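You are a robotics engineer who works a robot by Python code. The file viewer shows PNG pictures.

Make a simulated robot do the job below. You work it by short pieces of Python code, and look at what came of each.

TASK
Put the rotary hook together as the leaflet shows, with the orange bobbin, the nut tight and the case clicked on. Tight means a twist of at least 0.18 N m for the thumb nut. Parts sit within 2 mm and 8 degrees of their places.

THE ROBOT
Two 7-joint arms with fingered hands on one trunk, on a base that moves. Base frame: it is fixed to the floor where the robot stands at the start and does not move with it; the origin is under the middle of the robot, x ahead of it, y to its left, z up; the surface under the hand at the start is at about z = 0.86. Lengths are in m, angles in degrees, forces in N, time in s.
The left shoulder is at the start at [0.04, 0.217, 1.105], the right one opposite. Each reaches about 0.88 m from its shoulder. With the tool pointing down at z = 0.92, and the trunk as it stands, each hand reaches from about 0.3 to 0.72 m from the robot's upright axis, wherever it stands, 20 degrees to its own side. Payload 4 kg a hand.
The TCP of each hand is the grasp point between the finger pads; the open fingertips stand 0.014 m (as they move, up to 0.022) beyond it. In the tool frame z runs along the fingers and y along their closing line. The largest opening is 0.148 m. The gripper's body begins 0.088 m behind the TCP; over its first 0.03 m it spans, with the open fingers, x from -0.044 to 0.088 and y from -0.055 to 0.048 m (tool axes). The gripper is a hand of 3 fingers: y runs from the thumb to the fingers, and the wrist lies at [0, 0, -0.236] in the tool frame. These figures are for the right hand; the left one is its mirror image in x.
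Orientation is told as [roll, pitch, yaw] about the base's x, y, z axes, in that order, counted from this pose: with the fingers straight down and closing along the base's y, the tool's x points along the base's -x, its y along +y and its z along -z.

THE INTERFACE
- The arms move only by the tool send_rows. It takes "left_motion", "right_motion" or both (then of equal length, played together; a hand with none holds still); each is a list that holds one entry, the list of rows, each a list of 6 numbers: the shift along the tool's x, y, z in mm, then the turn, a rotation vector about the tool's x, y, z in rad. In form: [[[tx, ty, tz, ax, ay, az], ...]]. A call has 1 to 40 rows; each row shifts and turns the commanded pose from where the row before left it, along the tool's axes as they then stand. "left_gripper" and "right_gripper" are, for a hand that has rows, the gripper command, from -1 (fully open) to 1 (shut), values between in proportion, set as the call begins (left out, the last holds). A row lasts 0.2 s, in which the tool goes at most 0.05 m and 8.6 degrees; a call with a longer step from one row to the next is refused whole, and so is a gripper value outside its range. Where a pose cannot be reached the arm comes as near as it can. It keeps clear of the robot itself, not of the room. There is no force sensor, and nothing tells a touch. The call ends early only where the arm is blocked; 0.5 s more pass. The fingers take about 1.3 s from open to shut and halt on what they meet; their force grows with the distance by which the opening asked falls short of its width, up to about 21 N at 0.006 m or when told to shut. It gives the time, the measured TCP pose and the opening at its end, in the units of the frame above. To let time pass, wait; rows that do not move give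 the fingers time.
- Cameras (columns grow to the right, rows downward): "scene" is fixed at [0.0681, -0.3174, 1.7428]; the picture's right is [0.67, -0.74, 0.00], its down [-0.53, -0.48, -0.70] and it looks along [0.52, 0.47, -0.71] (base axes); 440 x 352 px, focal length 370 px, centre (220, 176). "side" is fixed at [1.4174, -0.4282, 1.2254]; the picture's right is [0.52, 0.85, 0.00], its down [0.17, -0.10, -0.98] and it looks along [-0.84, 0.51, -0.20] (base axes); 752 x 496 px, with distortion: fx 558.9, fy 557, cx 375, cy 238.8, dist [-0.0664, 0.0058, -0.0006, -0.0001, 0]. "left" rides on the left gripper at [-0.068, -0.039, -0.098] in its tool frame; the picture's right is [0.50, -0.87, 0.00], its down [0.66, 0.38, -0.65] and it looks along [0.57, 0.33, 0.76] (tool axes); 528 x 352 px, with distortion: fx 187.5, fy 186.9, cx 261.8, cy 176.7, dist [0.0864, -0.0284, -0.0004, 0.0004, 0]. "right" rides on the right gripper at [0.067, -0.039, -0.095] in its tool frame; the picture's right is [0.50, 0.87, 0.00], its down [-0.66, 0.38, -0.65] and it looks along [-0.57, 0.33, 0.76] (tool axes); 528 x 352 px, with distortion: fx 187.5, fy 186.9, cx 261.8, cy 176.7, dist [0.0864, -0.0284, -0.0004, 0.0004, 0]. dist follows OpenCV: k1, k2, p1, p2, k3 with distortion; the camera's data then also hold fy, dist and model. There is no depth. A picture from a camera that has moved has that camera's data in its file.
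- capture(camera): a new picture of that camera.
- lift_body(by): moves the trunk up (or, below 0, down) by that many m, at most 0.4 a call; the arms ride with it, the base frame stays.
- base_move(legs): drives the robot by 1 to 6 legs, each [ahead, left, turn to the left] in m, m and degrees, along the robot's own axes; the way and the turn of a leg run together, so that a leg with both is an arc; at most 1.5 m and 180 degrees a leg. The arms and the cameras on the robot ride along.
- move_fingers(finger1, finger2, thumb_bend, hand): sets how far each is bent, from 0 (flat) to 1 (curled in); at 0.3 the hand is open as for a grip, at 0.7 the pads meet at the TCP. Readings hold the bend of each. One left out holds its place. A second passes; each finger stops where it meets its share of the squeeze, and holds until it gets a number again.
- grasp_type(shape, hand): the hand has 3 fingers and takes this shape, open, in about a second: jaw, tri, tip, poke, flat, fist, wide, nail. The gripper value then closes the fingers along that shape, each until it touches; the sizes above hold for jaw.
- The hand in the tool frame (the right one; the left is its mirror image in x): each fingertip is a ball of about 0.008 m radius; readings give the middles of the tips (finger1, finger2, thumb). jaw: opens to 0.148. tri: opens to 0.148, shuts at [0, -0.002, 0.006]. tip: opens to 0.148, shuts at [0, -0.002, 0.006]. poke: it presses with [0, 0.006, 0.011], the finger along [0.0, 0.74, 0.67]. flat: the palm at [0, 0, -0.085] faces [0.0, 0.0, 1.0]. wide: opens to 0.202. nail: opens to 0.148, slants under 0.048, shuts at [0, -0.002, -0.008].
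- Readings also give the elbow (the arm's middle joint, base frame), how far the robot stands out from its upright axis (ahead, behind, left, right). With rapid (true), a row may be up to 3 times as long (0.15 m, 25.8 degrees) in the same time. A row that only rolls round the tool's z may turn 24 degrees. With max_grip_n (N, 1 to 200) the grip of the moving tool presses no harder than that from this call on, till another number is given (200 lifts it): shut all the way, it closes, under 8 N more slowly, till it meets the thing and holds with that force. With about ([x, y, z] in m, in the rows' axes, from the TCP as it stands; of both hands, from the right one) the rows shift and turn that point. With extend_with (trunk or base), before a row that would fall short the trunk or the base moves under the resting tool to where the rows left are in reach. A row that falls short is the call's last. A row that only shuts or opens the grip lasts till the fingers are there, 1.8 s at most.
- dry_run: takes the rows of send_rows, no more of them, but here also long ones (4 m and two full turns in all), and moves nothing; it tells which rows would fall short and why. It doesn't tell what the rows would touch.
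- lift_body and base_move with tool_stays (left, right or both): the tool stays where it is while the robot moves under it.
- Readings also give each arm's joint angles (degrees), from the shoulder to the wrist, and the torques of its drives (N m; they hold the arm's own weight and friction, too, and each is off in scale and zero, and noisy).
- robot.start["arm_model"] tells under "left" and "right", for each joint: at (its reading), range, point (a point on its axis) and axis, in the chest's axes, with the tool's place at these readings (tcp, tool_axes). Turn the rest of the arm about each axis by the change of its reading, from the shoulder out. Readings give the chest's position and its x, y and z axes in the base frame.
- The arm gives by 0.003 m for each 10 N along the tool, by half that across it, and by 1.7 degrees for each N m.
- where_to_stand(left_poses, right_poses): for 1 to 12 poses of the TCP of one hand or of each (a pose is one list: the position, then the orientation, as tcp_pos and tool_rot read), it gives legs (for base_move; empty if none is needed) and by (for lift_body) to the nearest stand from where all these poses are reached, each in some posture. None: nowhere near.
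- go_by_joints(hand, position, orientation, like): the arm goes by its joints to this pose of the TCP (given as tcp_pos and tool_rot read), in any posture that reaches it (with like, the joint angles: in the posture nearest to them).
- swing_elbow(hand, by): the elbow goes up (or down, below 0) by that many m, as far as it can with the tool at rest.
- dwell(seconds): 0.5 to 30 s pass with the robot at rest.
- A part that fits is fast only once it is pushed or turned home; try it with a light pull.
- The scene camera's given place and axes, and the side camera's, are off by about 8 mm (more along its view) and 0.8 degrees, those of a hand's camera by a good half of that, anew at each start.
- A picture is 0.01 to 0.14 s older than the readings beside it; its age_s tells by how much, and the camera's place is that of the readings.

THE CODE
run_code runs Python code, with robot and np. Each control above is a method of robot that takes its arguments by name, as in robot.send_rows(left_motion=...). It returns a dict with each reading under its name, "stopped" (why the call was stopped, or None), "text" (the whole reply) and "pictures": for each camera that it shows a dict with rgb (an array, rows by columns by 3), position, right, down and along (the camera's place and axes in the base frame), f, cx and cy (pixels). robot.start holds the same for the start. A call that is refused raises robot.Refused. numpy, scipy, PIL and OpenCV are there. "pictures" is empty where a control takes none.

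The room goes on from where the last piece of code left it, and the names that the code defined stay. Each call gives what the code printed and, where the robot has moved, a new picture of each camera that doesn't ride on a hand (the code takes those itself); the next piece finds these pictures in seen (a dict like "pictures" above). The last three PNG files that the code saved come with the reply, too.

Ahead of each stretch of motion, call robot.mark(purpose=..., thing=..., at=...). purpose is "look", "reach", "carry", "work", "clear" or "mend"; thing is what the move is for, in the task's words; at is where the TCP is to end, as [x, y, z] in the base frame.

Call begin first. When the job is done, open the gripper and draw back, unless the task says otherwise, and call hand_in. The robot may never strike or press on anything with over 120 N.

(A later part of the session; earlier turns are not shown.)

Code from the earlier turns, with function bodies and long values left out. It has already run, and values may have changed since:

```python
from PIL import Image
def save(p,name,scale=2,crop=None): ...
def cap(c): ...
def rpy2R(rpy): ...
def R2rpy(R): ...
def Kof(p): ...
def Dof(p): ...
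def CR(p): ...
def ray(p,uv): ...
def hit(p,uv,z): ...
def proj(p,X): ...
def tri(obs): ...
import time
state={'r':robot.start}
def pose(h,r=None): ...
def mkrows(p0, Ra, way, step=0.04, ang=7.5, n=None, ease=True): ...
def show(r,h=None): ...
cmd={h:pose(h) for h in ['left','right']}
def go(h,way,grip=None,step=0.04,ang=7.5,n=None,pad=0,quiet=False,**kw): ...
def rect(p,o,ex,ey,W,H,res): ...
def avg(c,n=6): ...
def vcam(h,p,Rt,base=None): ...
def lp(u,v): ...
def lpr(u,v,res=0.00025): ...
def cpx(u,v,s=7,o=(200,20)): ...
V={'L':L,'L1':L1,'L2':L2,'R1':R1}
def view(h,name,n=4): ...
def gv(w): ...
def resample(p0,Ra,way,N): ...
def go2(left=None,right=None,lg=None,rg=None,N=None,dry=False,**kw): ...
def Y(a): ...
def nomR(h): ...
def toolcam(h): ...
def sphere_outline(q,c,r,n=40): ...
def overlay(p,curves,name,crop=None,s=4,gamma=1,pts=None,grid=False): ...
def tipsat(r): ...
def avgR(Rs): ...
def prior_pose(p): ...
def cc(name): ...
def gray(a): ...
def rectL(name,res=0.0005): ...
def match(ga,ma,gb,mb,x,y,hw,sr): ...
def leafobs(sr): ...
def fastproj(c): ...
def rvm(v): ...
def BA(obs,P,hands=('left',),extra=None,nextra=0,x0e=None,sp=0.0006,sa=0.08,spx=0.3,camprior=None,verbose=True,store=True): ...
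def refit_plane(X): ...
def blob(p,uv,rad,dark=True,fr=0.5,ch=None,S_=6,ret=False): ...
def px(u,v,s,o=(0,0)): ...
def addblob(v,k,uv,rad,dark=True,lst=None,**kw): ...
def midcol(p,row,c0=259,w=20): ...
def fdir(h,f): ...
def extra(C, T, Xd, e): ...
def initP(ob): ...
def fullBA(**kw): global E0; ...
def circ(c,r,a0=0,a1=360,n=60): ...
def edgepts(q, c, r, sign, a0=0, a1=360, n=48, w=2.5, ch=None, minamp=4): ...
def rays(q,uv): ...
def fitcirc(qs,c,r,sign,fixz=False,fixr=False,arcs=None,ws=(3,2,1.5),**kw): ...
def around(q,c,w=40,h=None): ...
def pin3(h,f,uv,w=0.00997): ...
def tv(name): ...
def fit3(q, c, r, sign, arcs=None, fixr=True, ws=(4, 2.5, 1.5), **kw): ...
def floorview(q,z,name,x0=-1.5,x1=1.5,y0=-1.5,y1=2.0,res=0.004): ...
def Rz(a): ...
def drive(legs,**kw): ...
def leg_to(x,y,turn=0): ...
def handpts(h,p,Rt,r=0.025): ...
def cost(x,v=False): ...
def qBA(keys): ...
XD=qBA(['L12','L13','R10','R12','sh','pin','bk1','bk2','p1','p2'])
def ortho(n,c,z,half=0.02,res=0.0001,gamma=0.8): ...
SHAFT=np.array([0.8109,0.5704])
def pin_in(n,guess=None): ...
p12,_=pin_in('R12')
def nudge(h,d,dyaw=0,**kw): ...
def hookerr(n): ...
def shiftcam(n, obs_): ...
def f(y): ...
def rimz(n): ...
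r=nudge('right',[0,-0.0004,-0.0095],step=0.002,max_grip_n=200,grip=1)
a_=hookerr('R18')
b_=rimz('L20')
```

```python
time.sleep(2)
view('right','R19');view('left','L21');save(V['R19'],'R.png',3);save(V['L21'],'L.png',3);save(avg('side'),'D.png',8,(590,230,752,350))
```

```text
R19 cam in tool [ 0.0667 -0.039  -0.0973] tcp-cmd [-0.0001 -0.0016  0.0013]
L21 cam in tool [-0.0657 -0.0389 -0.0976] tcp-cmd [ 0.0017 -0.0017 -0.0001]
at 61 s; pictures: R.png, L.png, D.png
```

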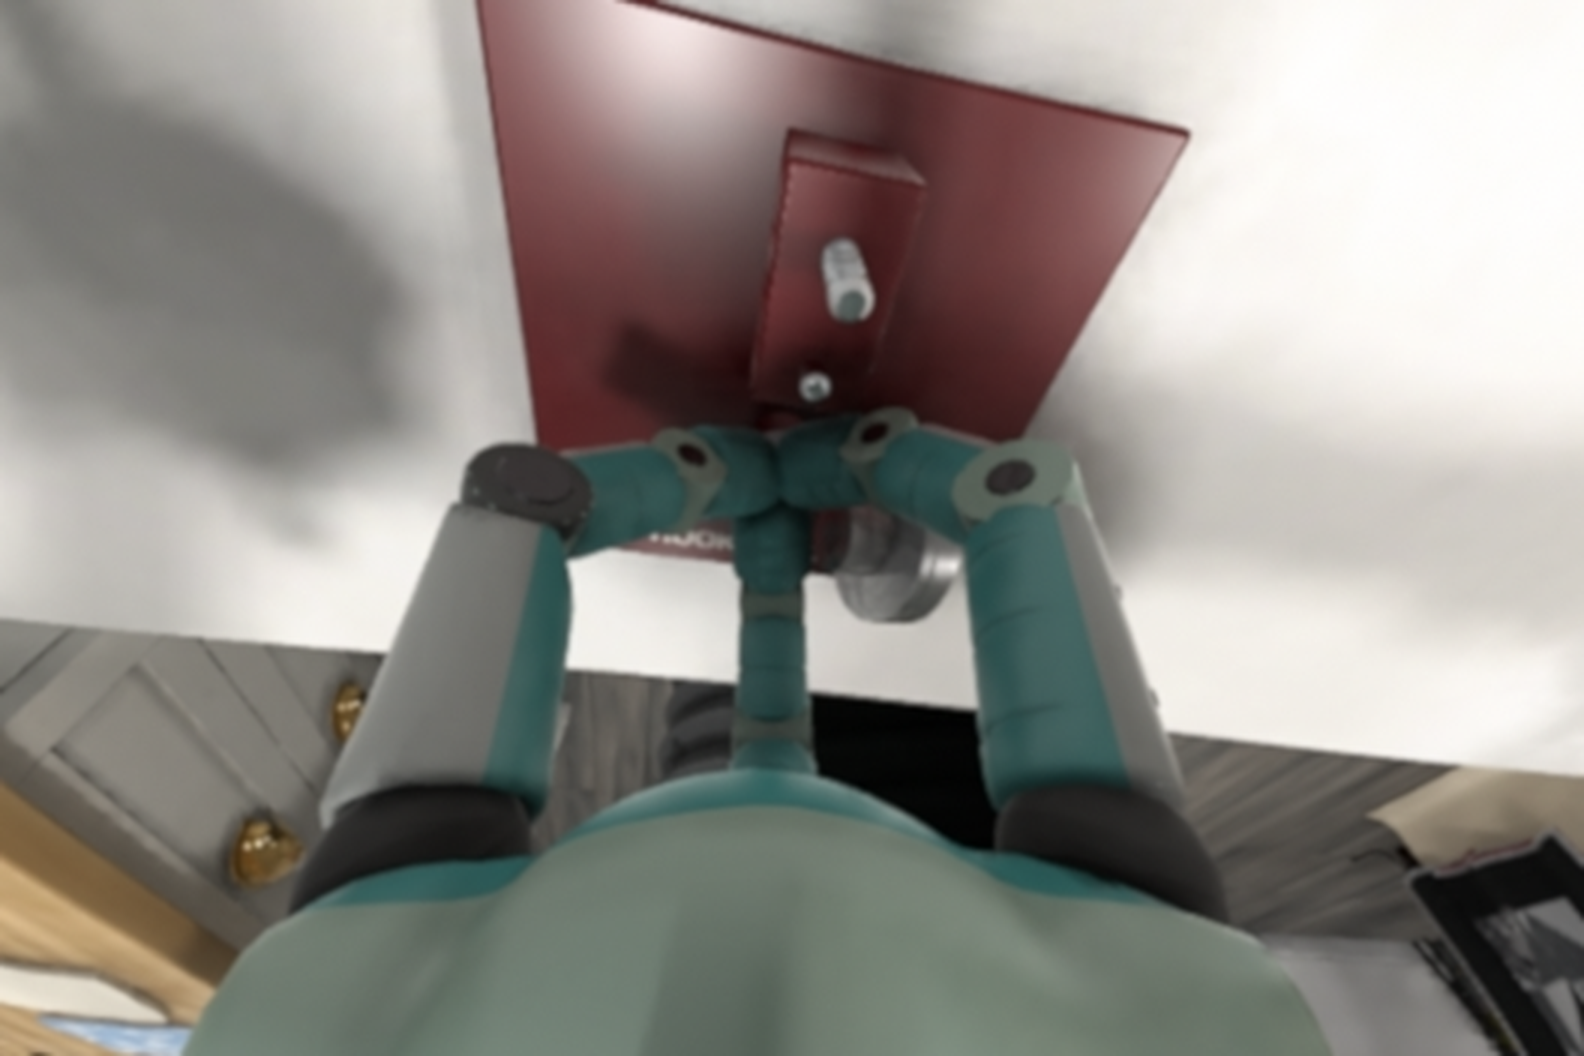

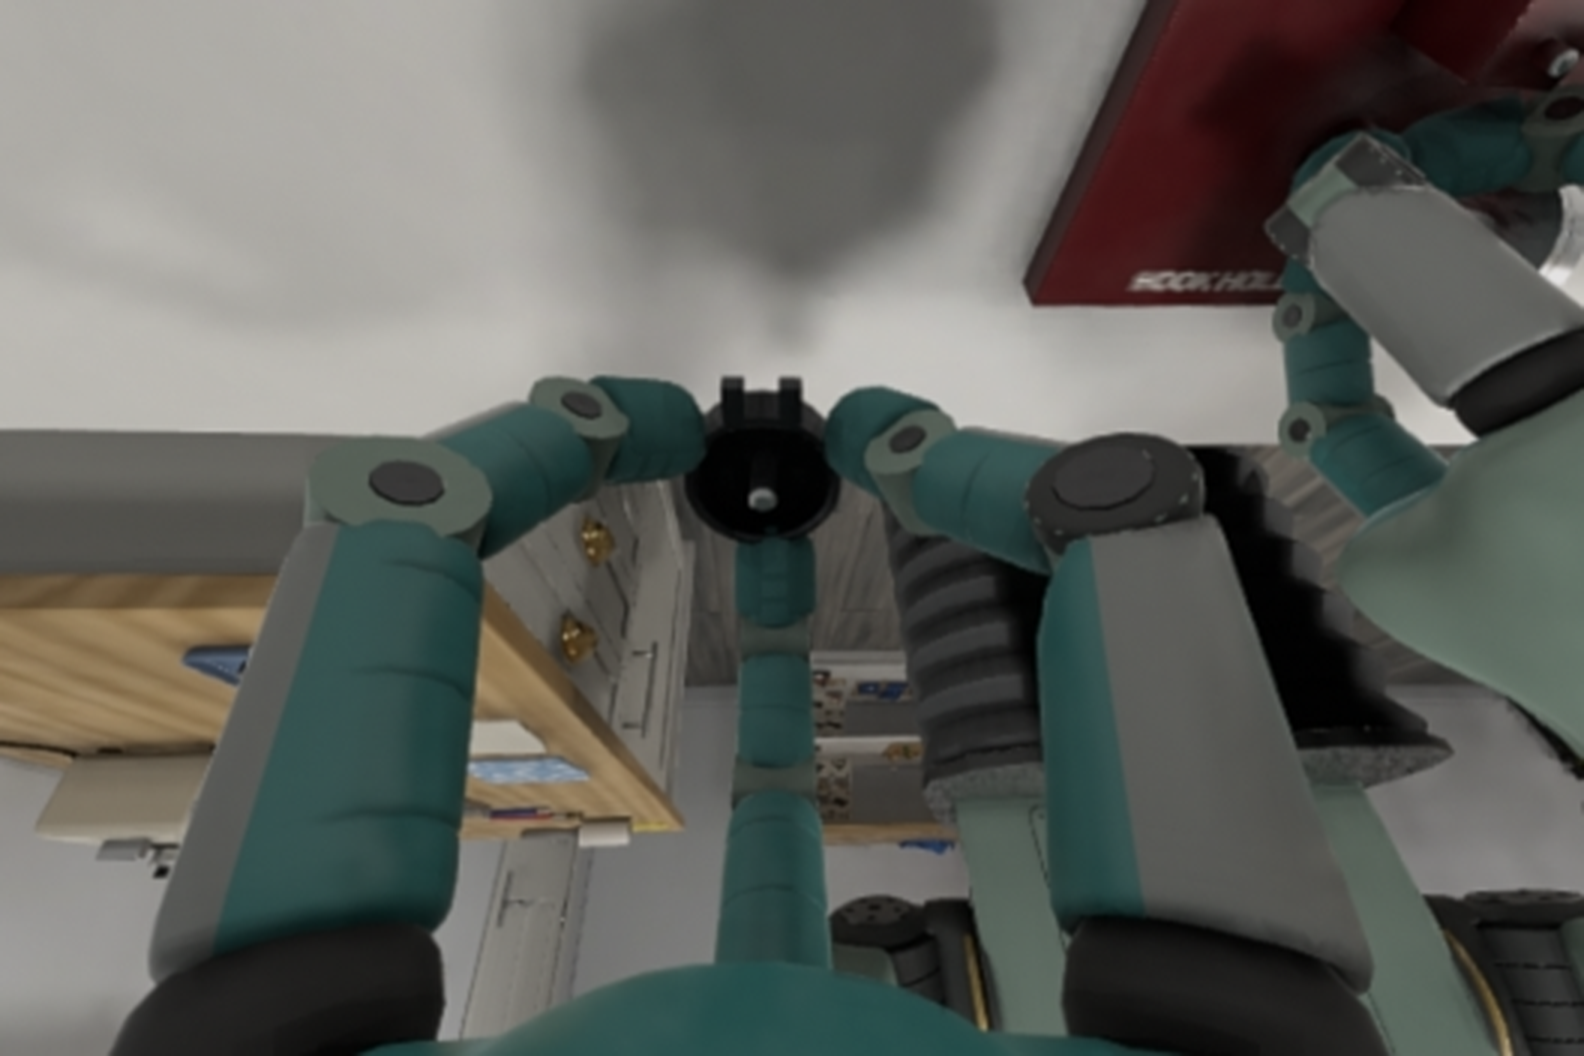

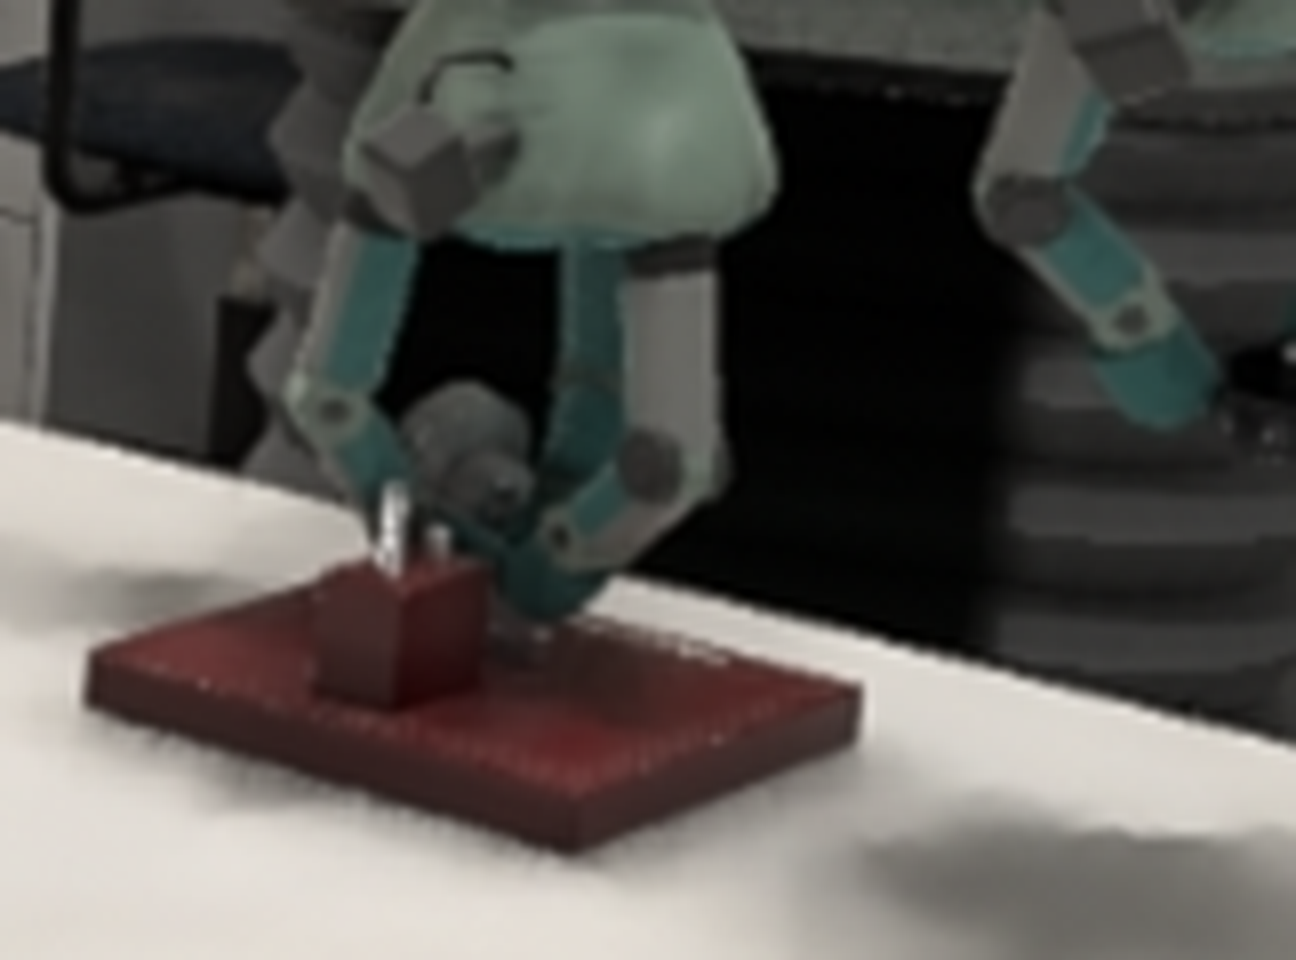

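```python
ps=[]
for i in range(8):
    rr=robot.capture(camera='right');ps.append(rr['pictures']['right']);print(rr['taken'],rr['text'],ps[-1]['age_s'])
Image.fromarray(np.vstack([np.hstack([overlay(p,[],None,(230,140,340,220),3,0.8) for p in ps[j*4:j*4+4]]) for j in range(2)])).save('R.png')
ds=[cap('side') for i in range(4)];print([p['age_s'] for p in ds])
Image.fromarray(np.hstack([overlay(p,[],None,(620,260,690,320),6,0.6) for p in ds])).save('D.png')
ss=[cap('scene') for i in range(4)];print([p['age_s'] for p in ss])
Image.fromarray(np.hstack([overlay(p,[],None,(150,75,210,130),7,0.8) for p in ss])).save('S.png')
```

```text
taken 0.018
 taken 0.018
 taken 0.018
 taken 0.018
 taken 0.018
 taken 0.018
 taken 0.018
 taken 0.018
[0.057, 0.057, 0.057, 0.057]
[0.079, 0.079, 0.079, 0.079]
at 61 s; pictures: R.png, D.png, S.png
```

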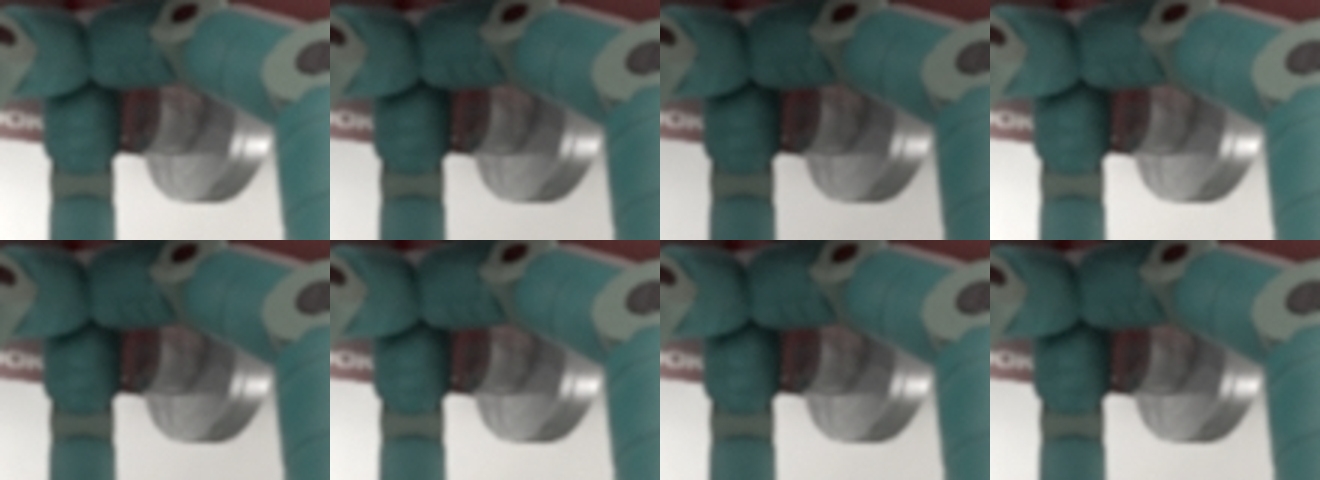

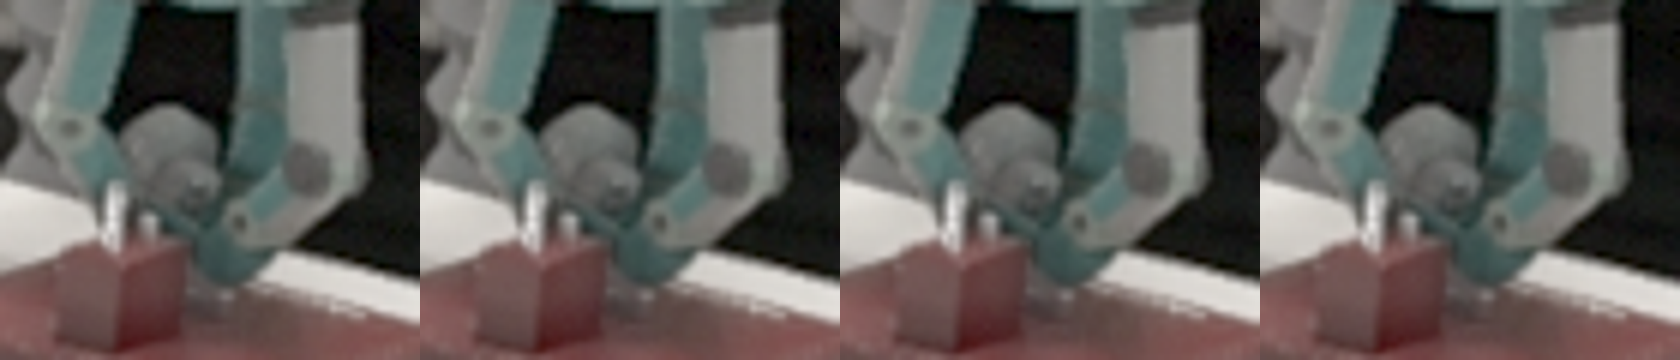

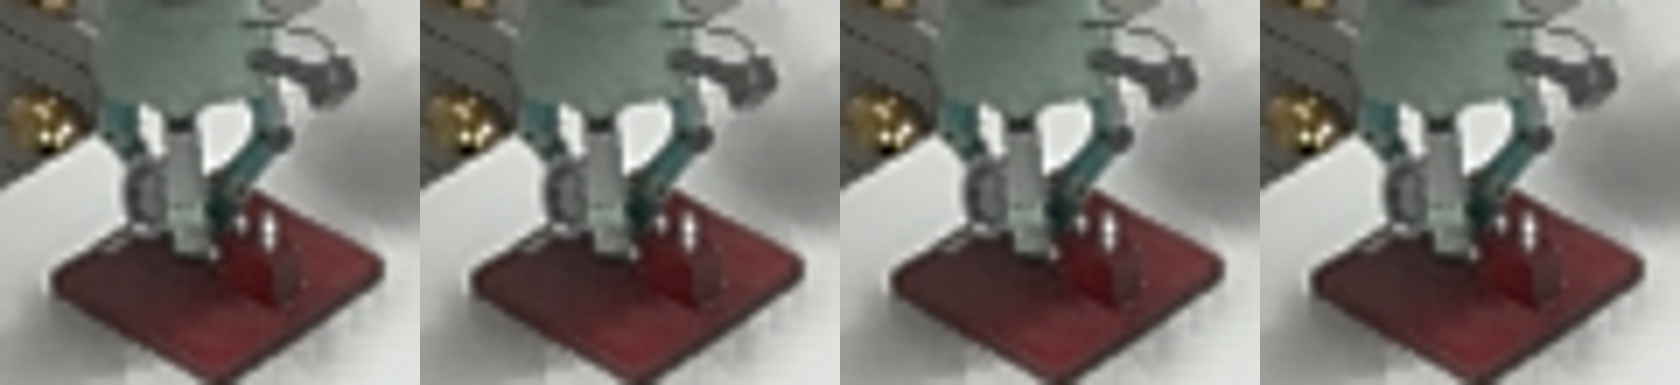

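```python
robot.mark(purpose='mend',thing='hook',at=[0.812,0.569,0.90])
r=robot.dwell(seconds=1.5);state['r']=r;show(r)
view('right','R20');view('left','L22');save(V['R20'],'R.png',3);save(V['L22'],'L.png',2);save(avg('side'),'D.png',6,(540,230,752,370))
```

```text
left [0.9704, 0.5977, 0.9856] [7.2, 14.8, -53.9] w 0.0304 j [108.3, 19.4, -107.3, 64.7, -106.4, 127.0, -77.8] el [1.0546, 0.8052, 1.2137]
right [0.8131, 0.5711, 0.9015] [0.1, -0.2, 72.5] w 0.0217 j [98.1, 11.0, -97.2, 85.0, -113.6, 102.7, -10.6] el [0.5329, 0.5827, 1.1586]
t 62.9 stopped None base [0.6292, 1.0514, -69.2] chest [0.6309, 1.0461, 1.1103]
R20 cam in tool [ 0.0694 -0.0392 -0.0959] tcp-cmd [0.001 0.001 0.003]
L22 cam in tool [-0.0667 -0.0387 -0.0972] tcp-cmd [ 0.0012 -0.0012  0.0005]
at 63 s; pictures: scene, side, R.png, L.png, D.png
```

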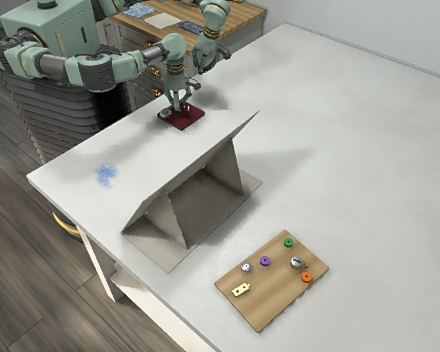

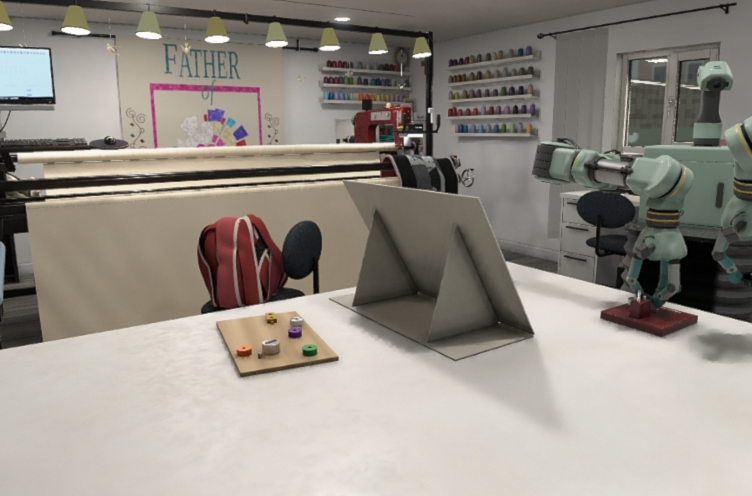

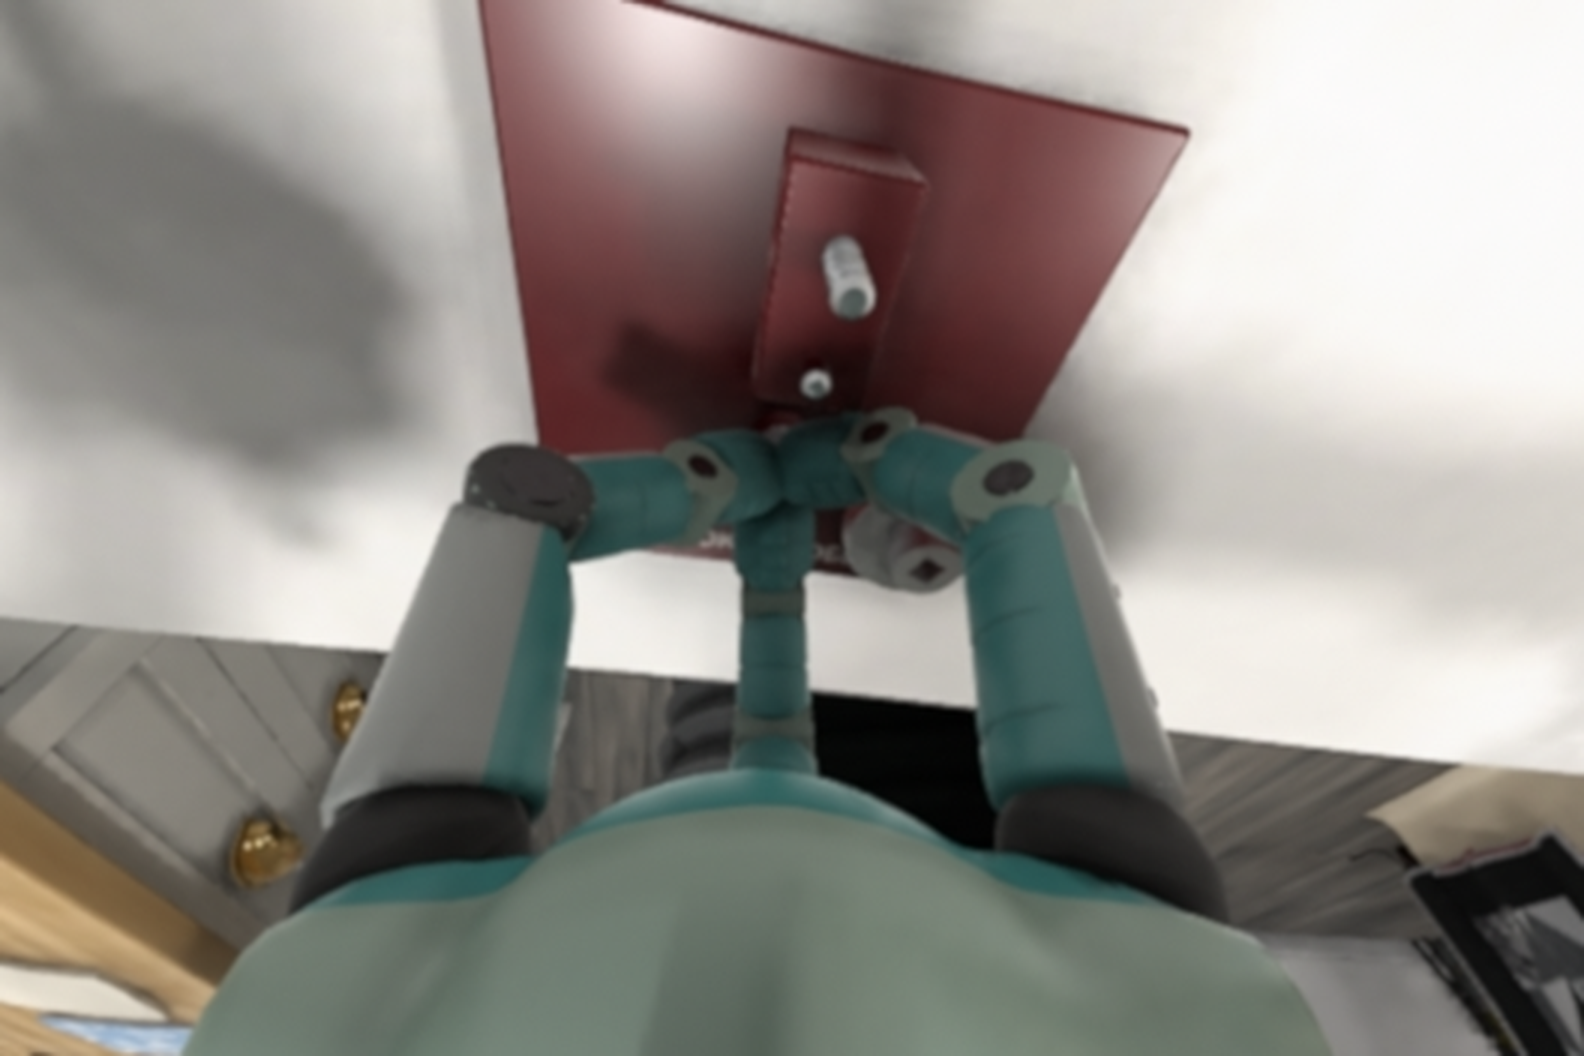

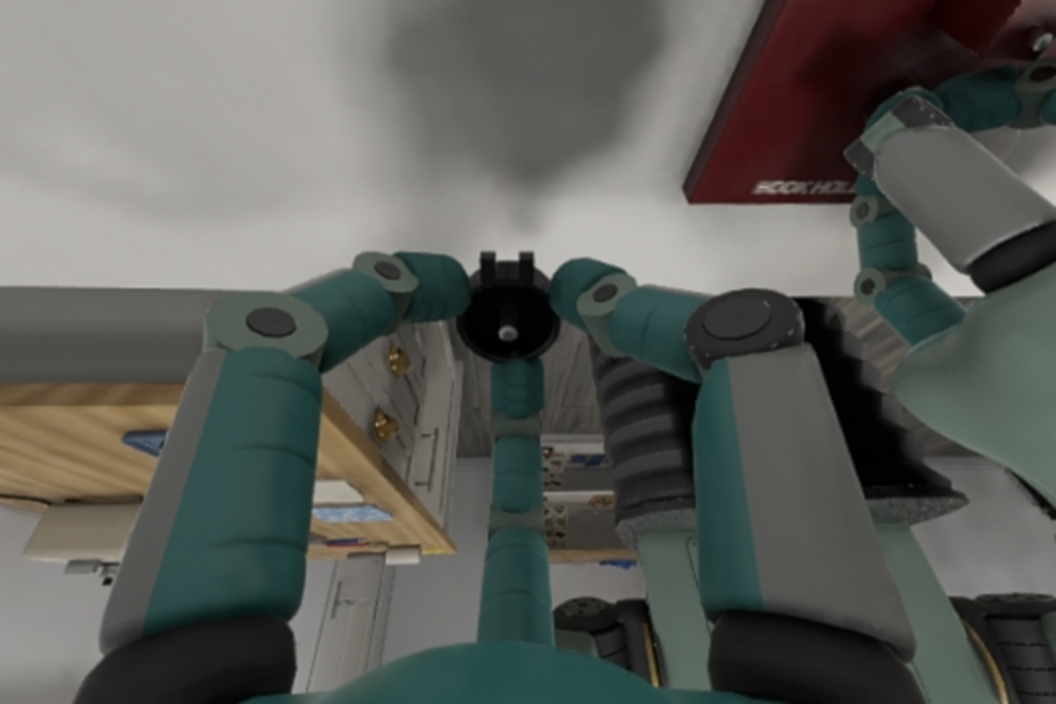

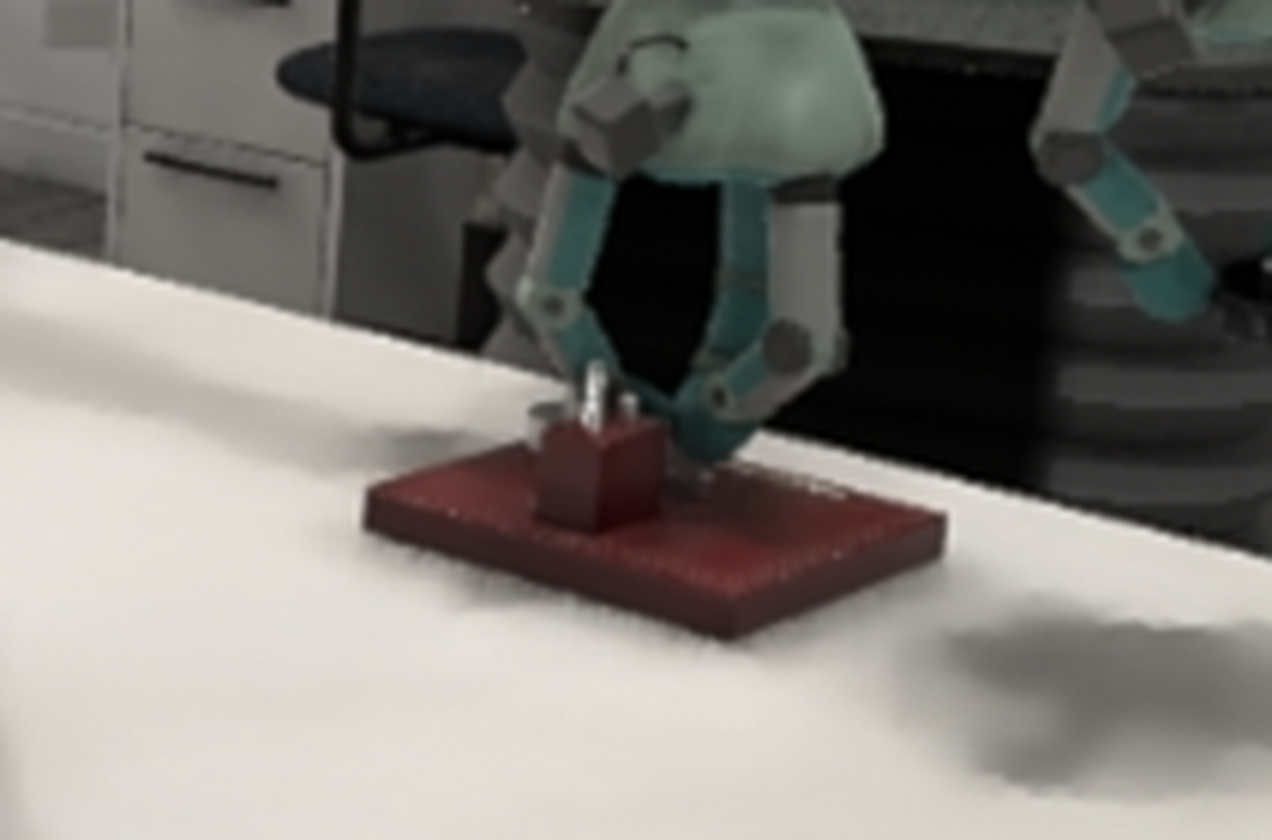

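```python
q=cc('R20');hk=hit(q,px(928,569,3),0.9005);print(hk)
p=cmd['right'][0]
mv=dict(right=[(p+[0,0,0.003],Y(72.5))]*2+[(p+[0,0,0.015],Y(72.5)),(p+[-0.005,0.003,0.04],Y(72.5)),([hk[0],hk[1],0.955],Y(72.5))],left=[([0.96,0.585,0.89],Y(-57.6))])
robot.mark(purpose='mend',thing='hook',at=[float(hk[0]),float(hk[1]),0.955])
rowsR=mkrows(*cmd['right'],mv['right'][:3],n=1)+mkrows(*mv['right'][2],mv['right'][3:],n=2)
rowsL=mkrows(*cmd['left'],mv['left'],n=len(rowsR))
r=robot.send_rows(right_motion=[rowsR],left_motion=[rowsL],right_gripper=gv(0.04),max_grip_n=10);state['r']=r;show(r)
for h in mv:cmd[h]=(np.array(mv[h][-1][0],float),mv[h][-1][1])
view('right','R21');view('left','L23');save(V['R21'],'R.png',5,(160,20,380,220));save(V['L23'],'L.png',2)
```

```text
[0.7648 0.5895 0.9005]
left [0.9604, 0.5837, 0.8888] [-0.4, 0.3, -57.5] w 0.0309 j [97.7, 28.3, -97.8, 86.4, -115.3, 103.7, -53.4] el [1.1019, 0.8311, 1.1442]
right [0.7663, 0.5882, 0.9564] [0.2, -0.1, 72.5] w 0.0406 j [105.2, 18.3, -94.6, 96.3, -110.0, 107.5, -8.8] el [0.4822, 0.5844, 1.1955]
t 64.9 stopped None base [0.6292, 1.0514, -69.2] chest [0.6325, 1.0451, 1.1013]
R21 cam in tool [ 0.0679 -0.0375 -0.0965] tcp-cmd [ 0.0015 -0.0013  0.0014]
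L23 cam in tool [-0.0678 -0.0366 -0.0982] tcp-cmd [ 0.0004 -0.0013 -0.0012]
at 65 s; pictures: scene, side, R.png, L.png
```

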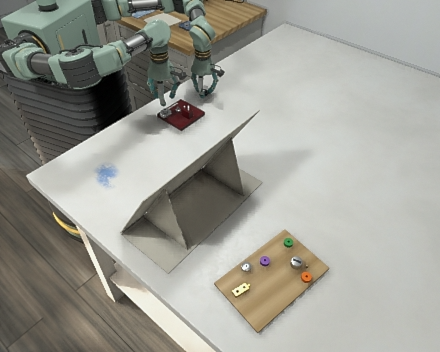

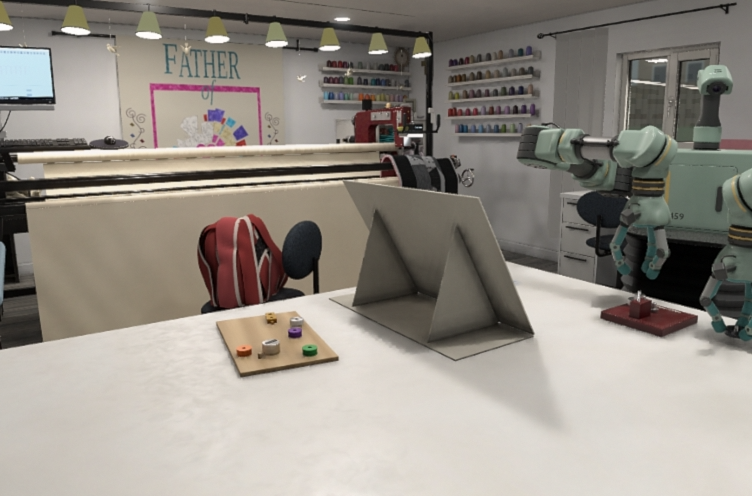

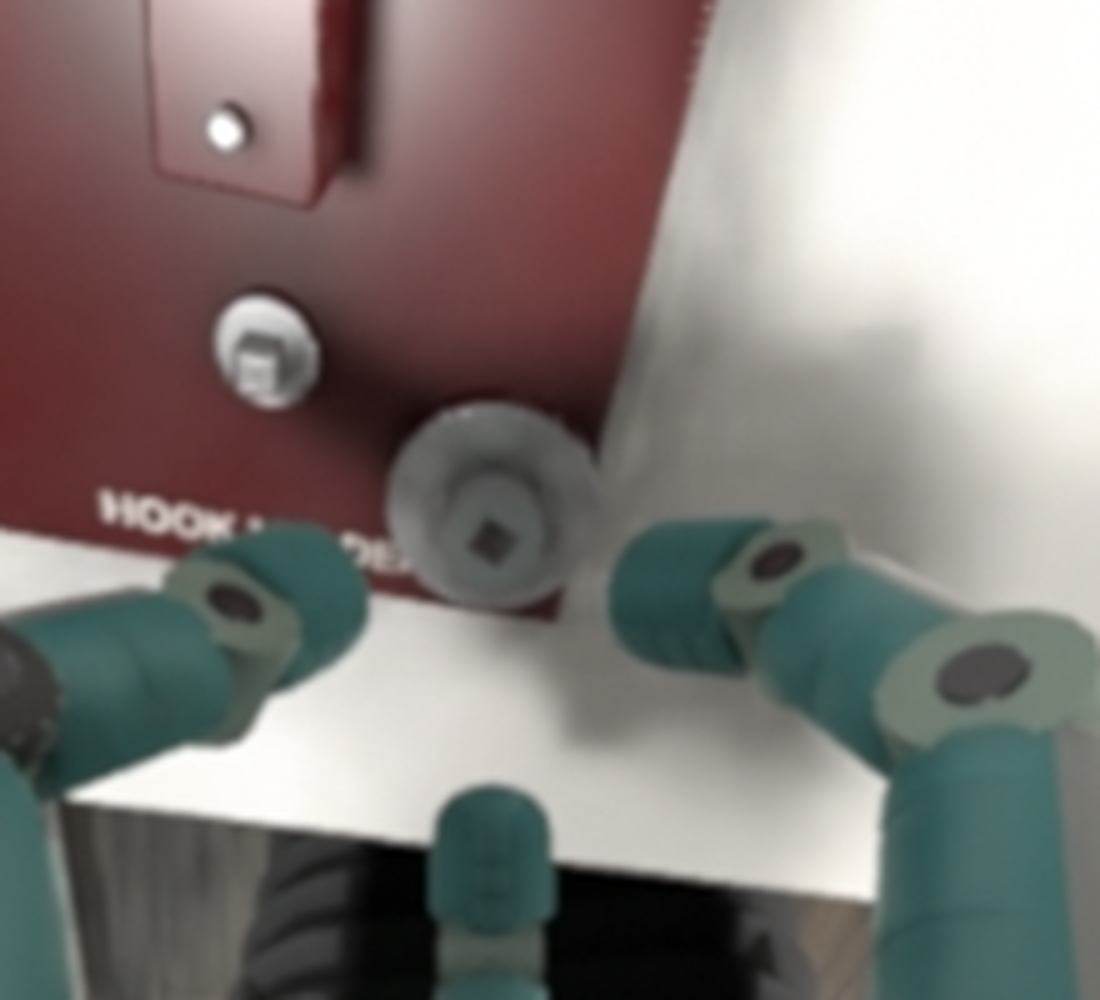

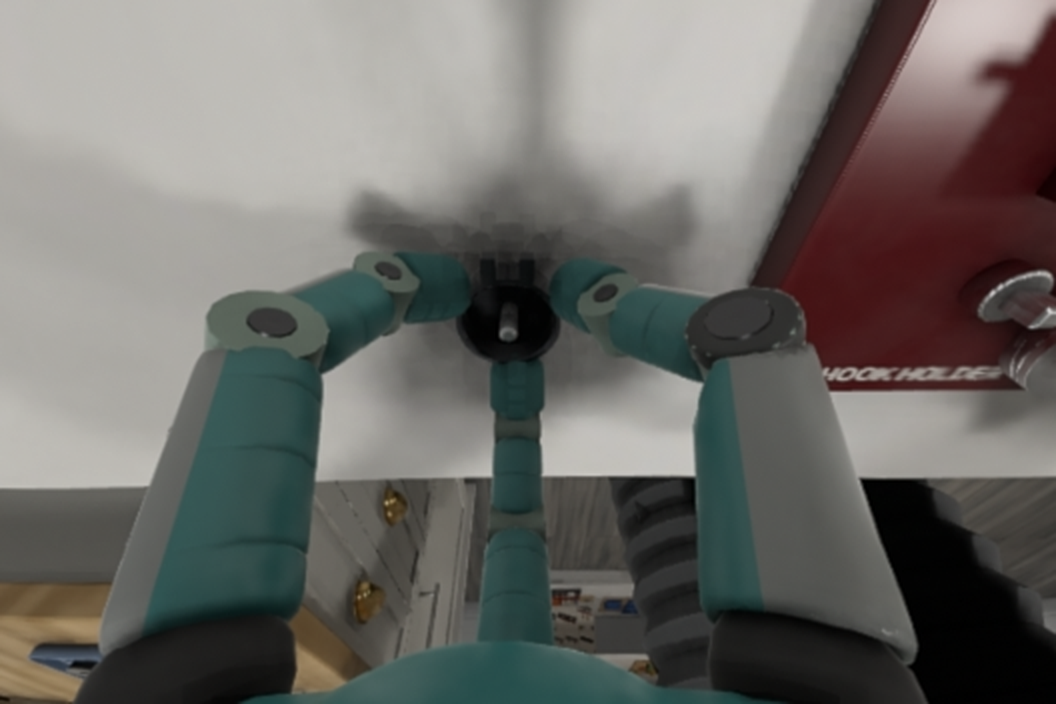

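```python
q=cc('R21');print('pin',pin_in('R21')[0],p12)
c,hl=blob(V['R21'],px(491,542,5,(160,20)),9,ret=True);c20=blob(V['R20'],px(928,569,3),8)
print(tri([(q,c),(cc('R20'),c20)]),hit(q,c,0.9005))
def sqangle(P2):
    P2=P2-P2.mean(0);best=[]
    for a in np.arange(0,90,0.5):
        M=Rz(a)[:2,:2];Q=P2@M;best.append((np.ptp(Q[:,0])*np.ptp(Q[:,1]),a,np.ptp(Q[:,0]),np.ptp(Q[:,1])))
    return min(best)[1:]
P2=np.array([hit(q,u,0.9005)[:2] for u in hl]);sa=sqangle(P2)[0];print(sqangle(P2))
print('table',tri([(cc('L23'),px(751,287,2)),(cc('L13'),px(1025,283,3))]))
Image.fromarray(np.hstack([ortho('R21',hit(q,c,0.9005),0.9005,0.03),ortho('R21',SHAFT,0.897,0.03)])).save('A.png')
hd=-69.2;AH=Rz(hd)@np.array([1.,0,0]);LD=Rz(hd)@np.array([0,1.,0]);UP=np.array([0,0,1.])
Hp=np.array([0.6292,1.0514,1.03])+0.49*AH
TR=rvm(AH*np.pi/2);TL=rvm(-AH*np.pi/2);print(TR@[0,0,-1],LD)
def plan(psiR,psiL):
    RRh=TR@Y(psiR);RLh=TL@Y(psiL);s=RLh.T@TR@(Rz(sa)@[1,0,0])
    cam=np.array([-.866,-.5]);ang=(np.degrees(np.arctan2(s[1],s[0])-np.arctan2(cam[1],cam[0]))+45)%90-45
    f=RLh.T@RRh@[0,-1,0];inter=(np.degrees(np.arctan2(f[1],f[0]))+90)%120
    return ang,inter,(RLh@[-.866,-.5,0])[2],(RRh@[.866,-.5,0])[2]
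for pr_ in (72.5,85,100,115):
    print(pr_,[(pl_,np.round(plan(pr_,pl_),1).tolist()) for pl_ in range(-150,0,2) if abs(plan(pr_,pl_)[0])<1.1])
```

```text
pin [0.8123 0.5345] [0.8122 0.5343]
(array([0.7652, 0.5894, 0.901 ]), [array([-0.,  0.]), array([ 0., -0.])]) [0.7651 0.5896 0.9005]
(np.float64(66.5), np.float64(0.007053196578987803), np.float64(0.006985646154512556))
table (array([0.9391, 0.5378, 0.9684]), [array([21.6, 93.6]), array([ -1.7, -40.8])])
[ 0.9348  0.3551 -0.    ] [0.9348 0.3551 0.    ]
72.5 [(-84, [0.9, 66.9, 0.7, -0.1])]
85 [(-84, [0.9, 79.4, 0.7, 0.1])]
100 [(-84, [0.9, 94.4, 0.7, 0.3])]
115 [(-84, [0.9, 109.4, 0.7, 0.6])]
at 65 s; pictures: A.png
```

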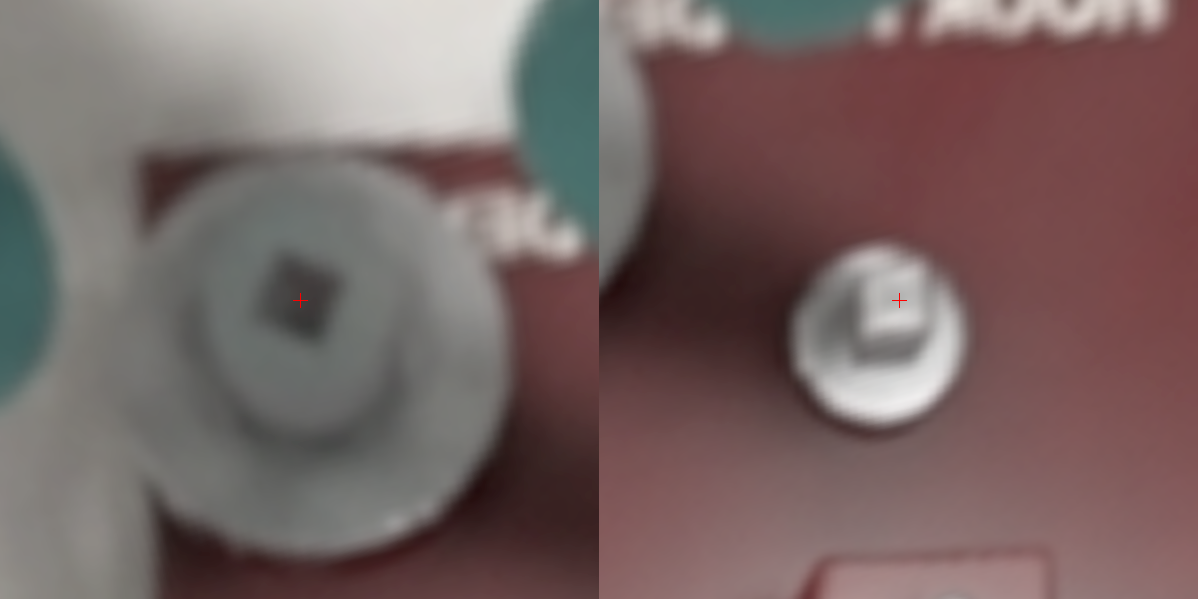

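```python
for n,u in [('L13',px(1025,283,3)),('L12',px(1072,305,3))]:
    q=cc(n);d=ray(q,u);s_=np.linalg.lstsq(d[:2,None],XD['p1'][:2]-q['position'][:2],rcond=None)[0][0];print(q['position']+s_*d)
RRh=TR@Y(72.5);RLh=TL@Y(-84)
go2(right=[([0.765,0.59,0.97],Y(72.5)),(Hp-LD*0.01,RRh)],left=[([0.96,0.585,0.95],Y(-57.6)),(Hp+LD*0.07,RLh),(Hp+LD*0.005,RLh)],dry=True)
offR=prior_pose(V['R21'])[0]-cmd['right'][0];offL=prior_pose(V['L23'])[0]-cmd['left'][0];print(offR,offL)
hk=np.array([0.7651,0.5895,0])
tR=hk-Y(72.5)@[0,0.0015,0]+[0,0,0.9035]-offR*[1,1,0.5]
robot.mark(purpose='mend',thing='hook',at=list(map(float,tR)))
r=go2(right=[(tR,Y(72.5))],left=[([0.96,0.585,0.879],Y(-57.6))],N=5)
view('right','R22');view('left','L24');print(r['left_fingertips'],r['right_fingertips'],prior_pose(V['R22'])[0],prior_pose(V['L24'])[0])
Image.fromarray(np.hstack([overlay(V[n],[],None,(180,90,340,240),5,0.7) for n in ('R22','L24')])).save('A.png')
```

```text
[0.8726 0.6218 0.8645]
[0.8723 0.6215 0.8623]
16 every row is in reach
left fingertips at the last pose, as now bent (base frame): [[0.813, 0.57, 1.023], [0.799, 0.607, 1.014], [0.802, 0.597, 1.05]]
right fingertips at the last pose, as now bent (base frame): [[0.804, 0.581, 1.003], [0.79, 0.617, 1.034], [0.807, 0.575, 1.052]]
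[ 0.0007 -0.0015  0.0021] [ 0.0013 -0.0006 -0.0012]
left [0.9615, 0.5839, 0.8784] [-0.2, 0.0, -57.6] w 0.0309 j [96.5, 28.3, -98.0, 86.7, -116.1, 102.5, -52.4] el [1.102, 0.8317, 1.1358]
right [0.7665, 0.5904, 0.902] [0.2, -0.1, 72.5] w 0.0406 j [99.6, 18.3, -96.5, 98.4, -113.7, 102.9, -4.8] el [0.4835, 0.5757, 1.1558]
t 66.4 stopped None base [0.6292, 1.0514, -69.2] chest [0.6321, 1.0452, 1.1016]
R22 cam in tool [ 0.0674 -0.0381 -0.0952] tcp-cmd [ 0.0007 -0.0002 -0.0005]
L24 cam in tool [-0.0678 -0.039  -0.0972] tcp-cmd [ 0.0015 -0.0011 -0.0006]
[[-0.0208, 0.0131, 0.0046], [0.0188, 0.011, 0.0058], [-0.0005, -0.0212, 0.0057]] [[0.0253, 0.0139, 0.0062], [-0.0257, 0.0142, 0.0064], [0.0003, -0.0281, 0.0054]] [0.7659 0.5903 0.9021] [0.9613 0.5839 0.8779]
at 66 s; pictures: scene, side, A.png
```

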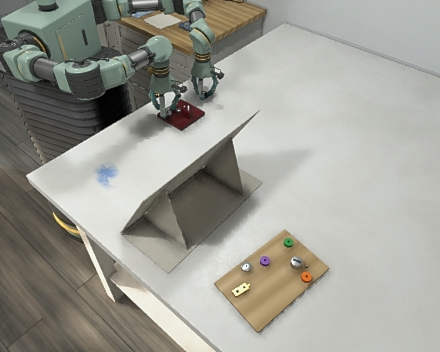

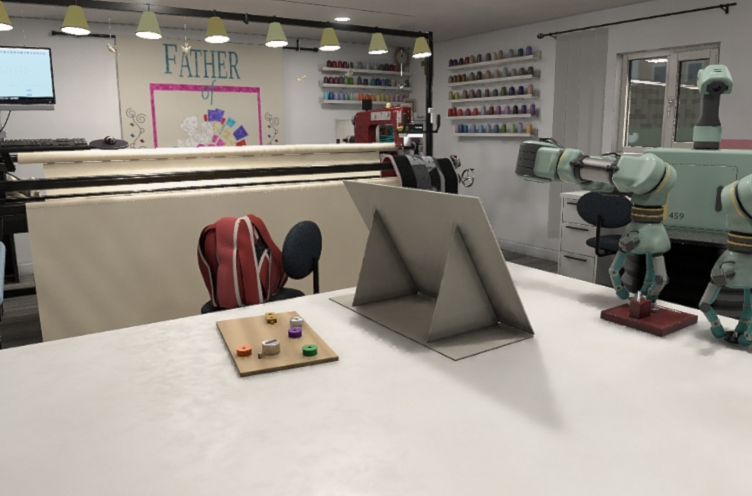

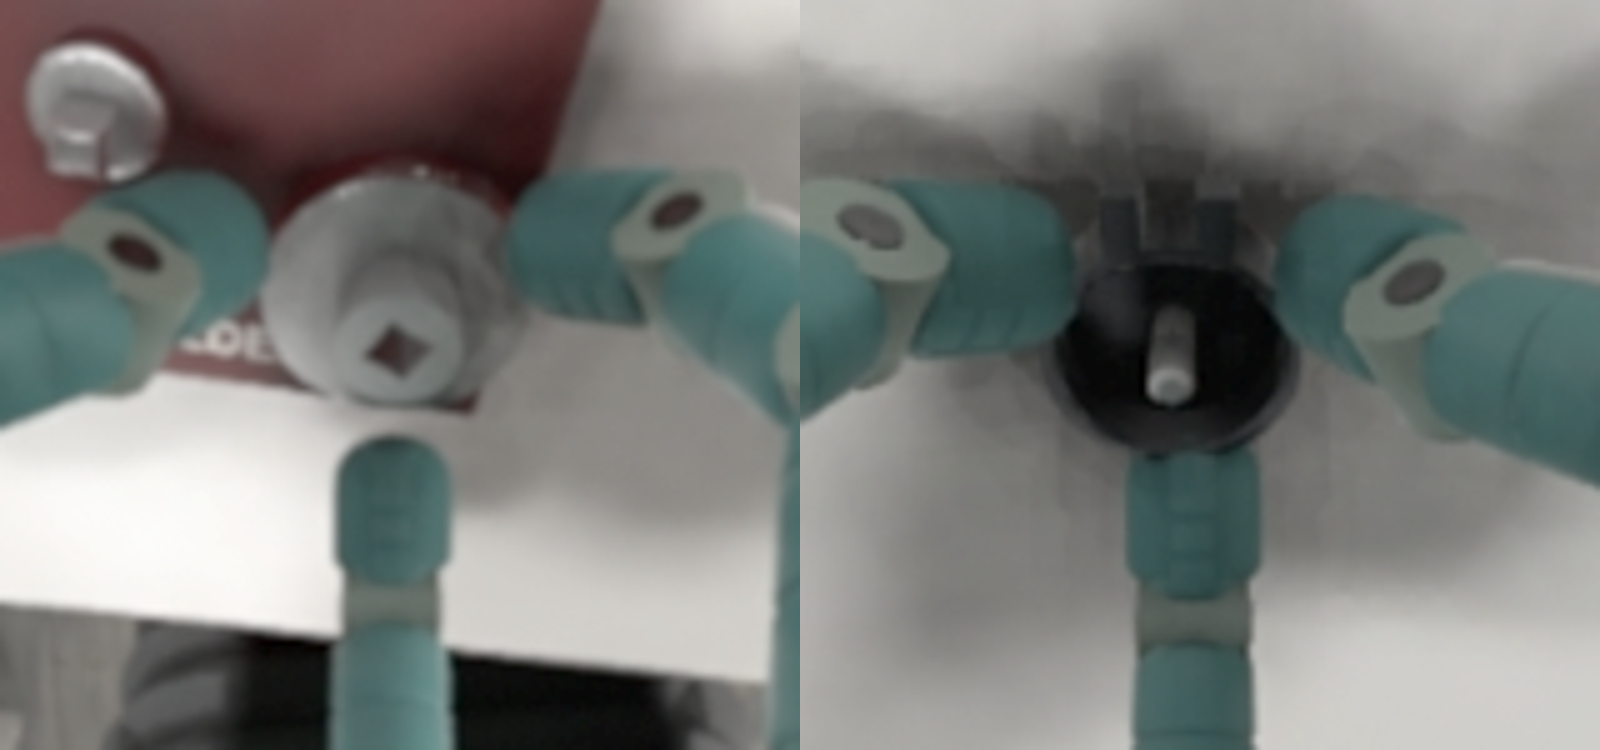

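```python
z6=[0.]*6
r=robot.send_rows(right_motion=[[[0,0,-1.1,0,0,0]]+[z6]*4],left_motion=[[z6]*5],right_gripper=1,left_gripper=gv(0.06),max_grip_n=10);state['r']=r;show(r)
cmd['right']=(cmd['right'][0]+[0,0,0.0011],cmd['right'][1])
view('right','R23');view('left','L25');print(r['left_fingertips'],r['right_fingertips'])
Image.fromarray(np.hstack([overlay(V[n],[],None,(180,90,340,240),5,0.7) for n in ('R23','L25')])).save('A.png')
```

```text
left [0.9613, 0.5839, 0.8786] [-0.2, 0.0, -57.6] w 0.0604 j [96.5, 28.3, -98.0, 86.7, -116.1, 102.6, -52.4] el [1.102, 0.8317, 1.1358]
right [0.7653, 0.5897, 0.9034] [0.2, -0.1, 72.5] w 0.0154 j [99.8, 18.3, -96.5, 98.3, -113.5, 103.0, -4.9] el [0.4847, 0.5763, 1.1595]
t 67.9 stopped None base [0.6292, 1.0514, -69.2] chest [0.6321, 1.0452, 1.1016]
R23 cam in tool [ 0.0673 -0.04   -0.0968] tcp-cmd [-0.0005 -0.0009 -0.0002]
L25 cam in tool [-0.0679 -0.0389 -0.0972] tcp-cmd [ 0.0013 -0.0011 -0.0004]
[[-0.0316, 0.019, 0.0053], [0.0327, 0.0187, 0.0061], [-0.0006, -0.0374, 0.0067]] [[0.0133, 0.0071, 0.006], [-0.0125, 0.0068, 0.0058], [-0.0008, -0.0148, 0.0054]]
at 68 s; pictures: scene, side, A.png
```

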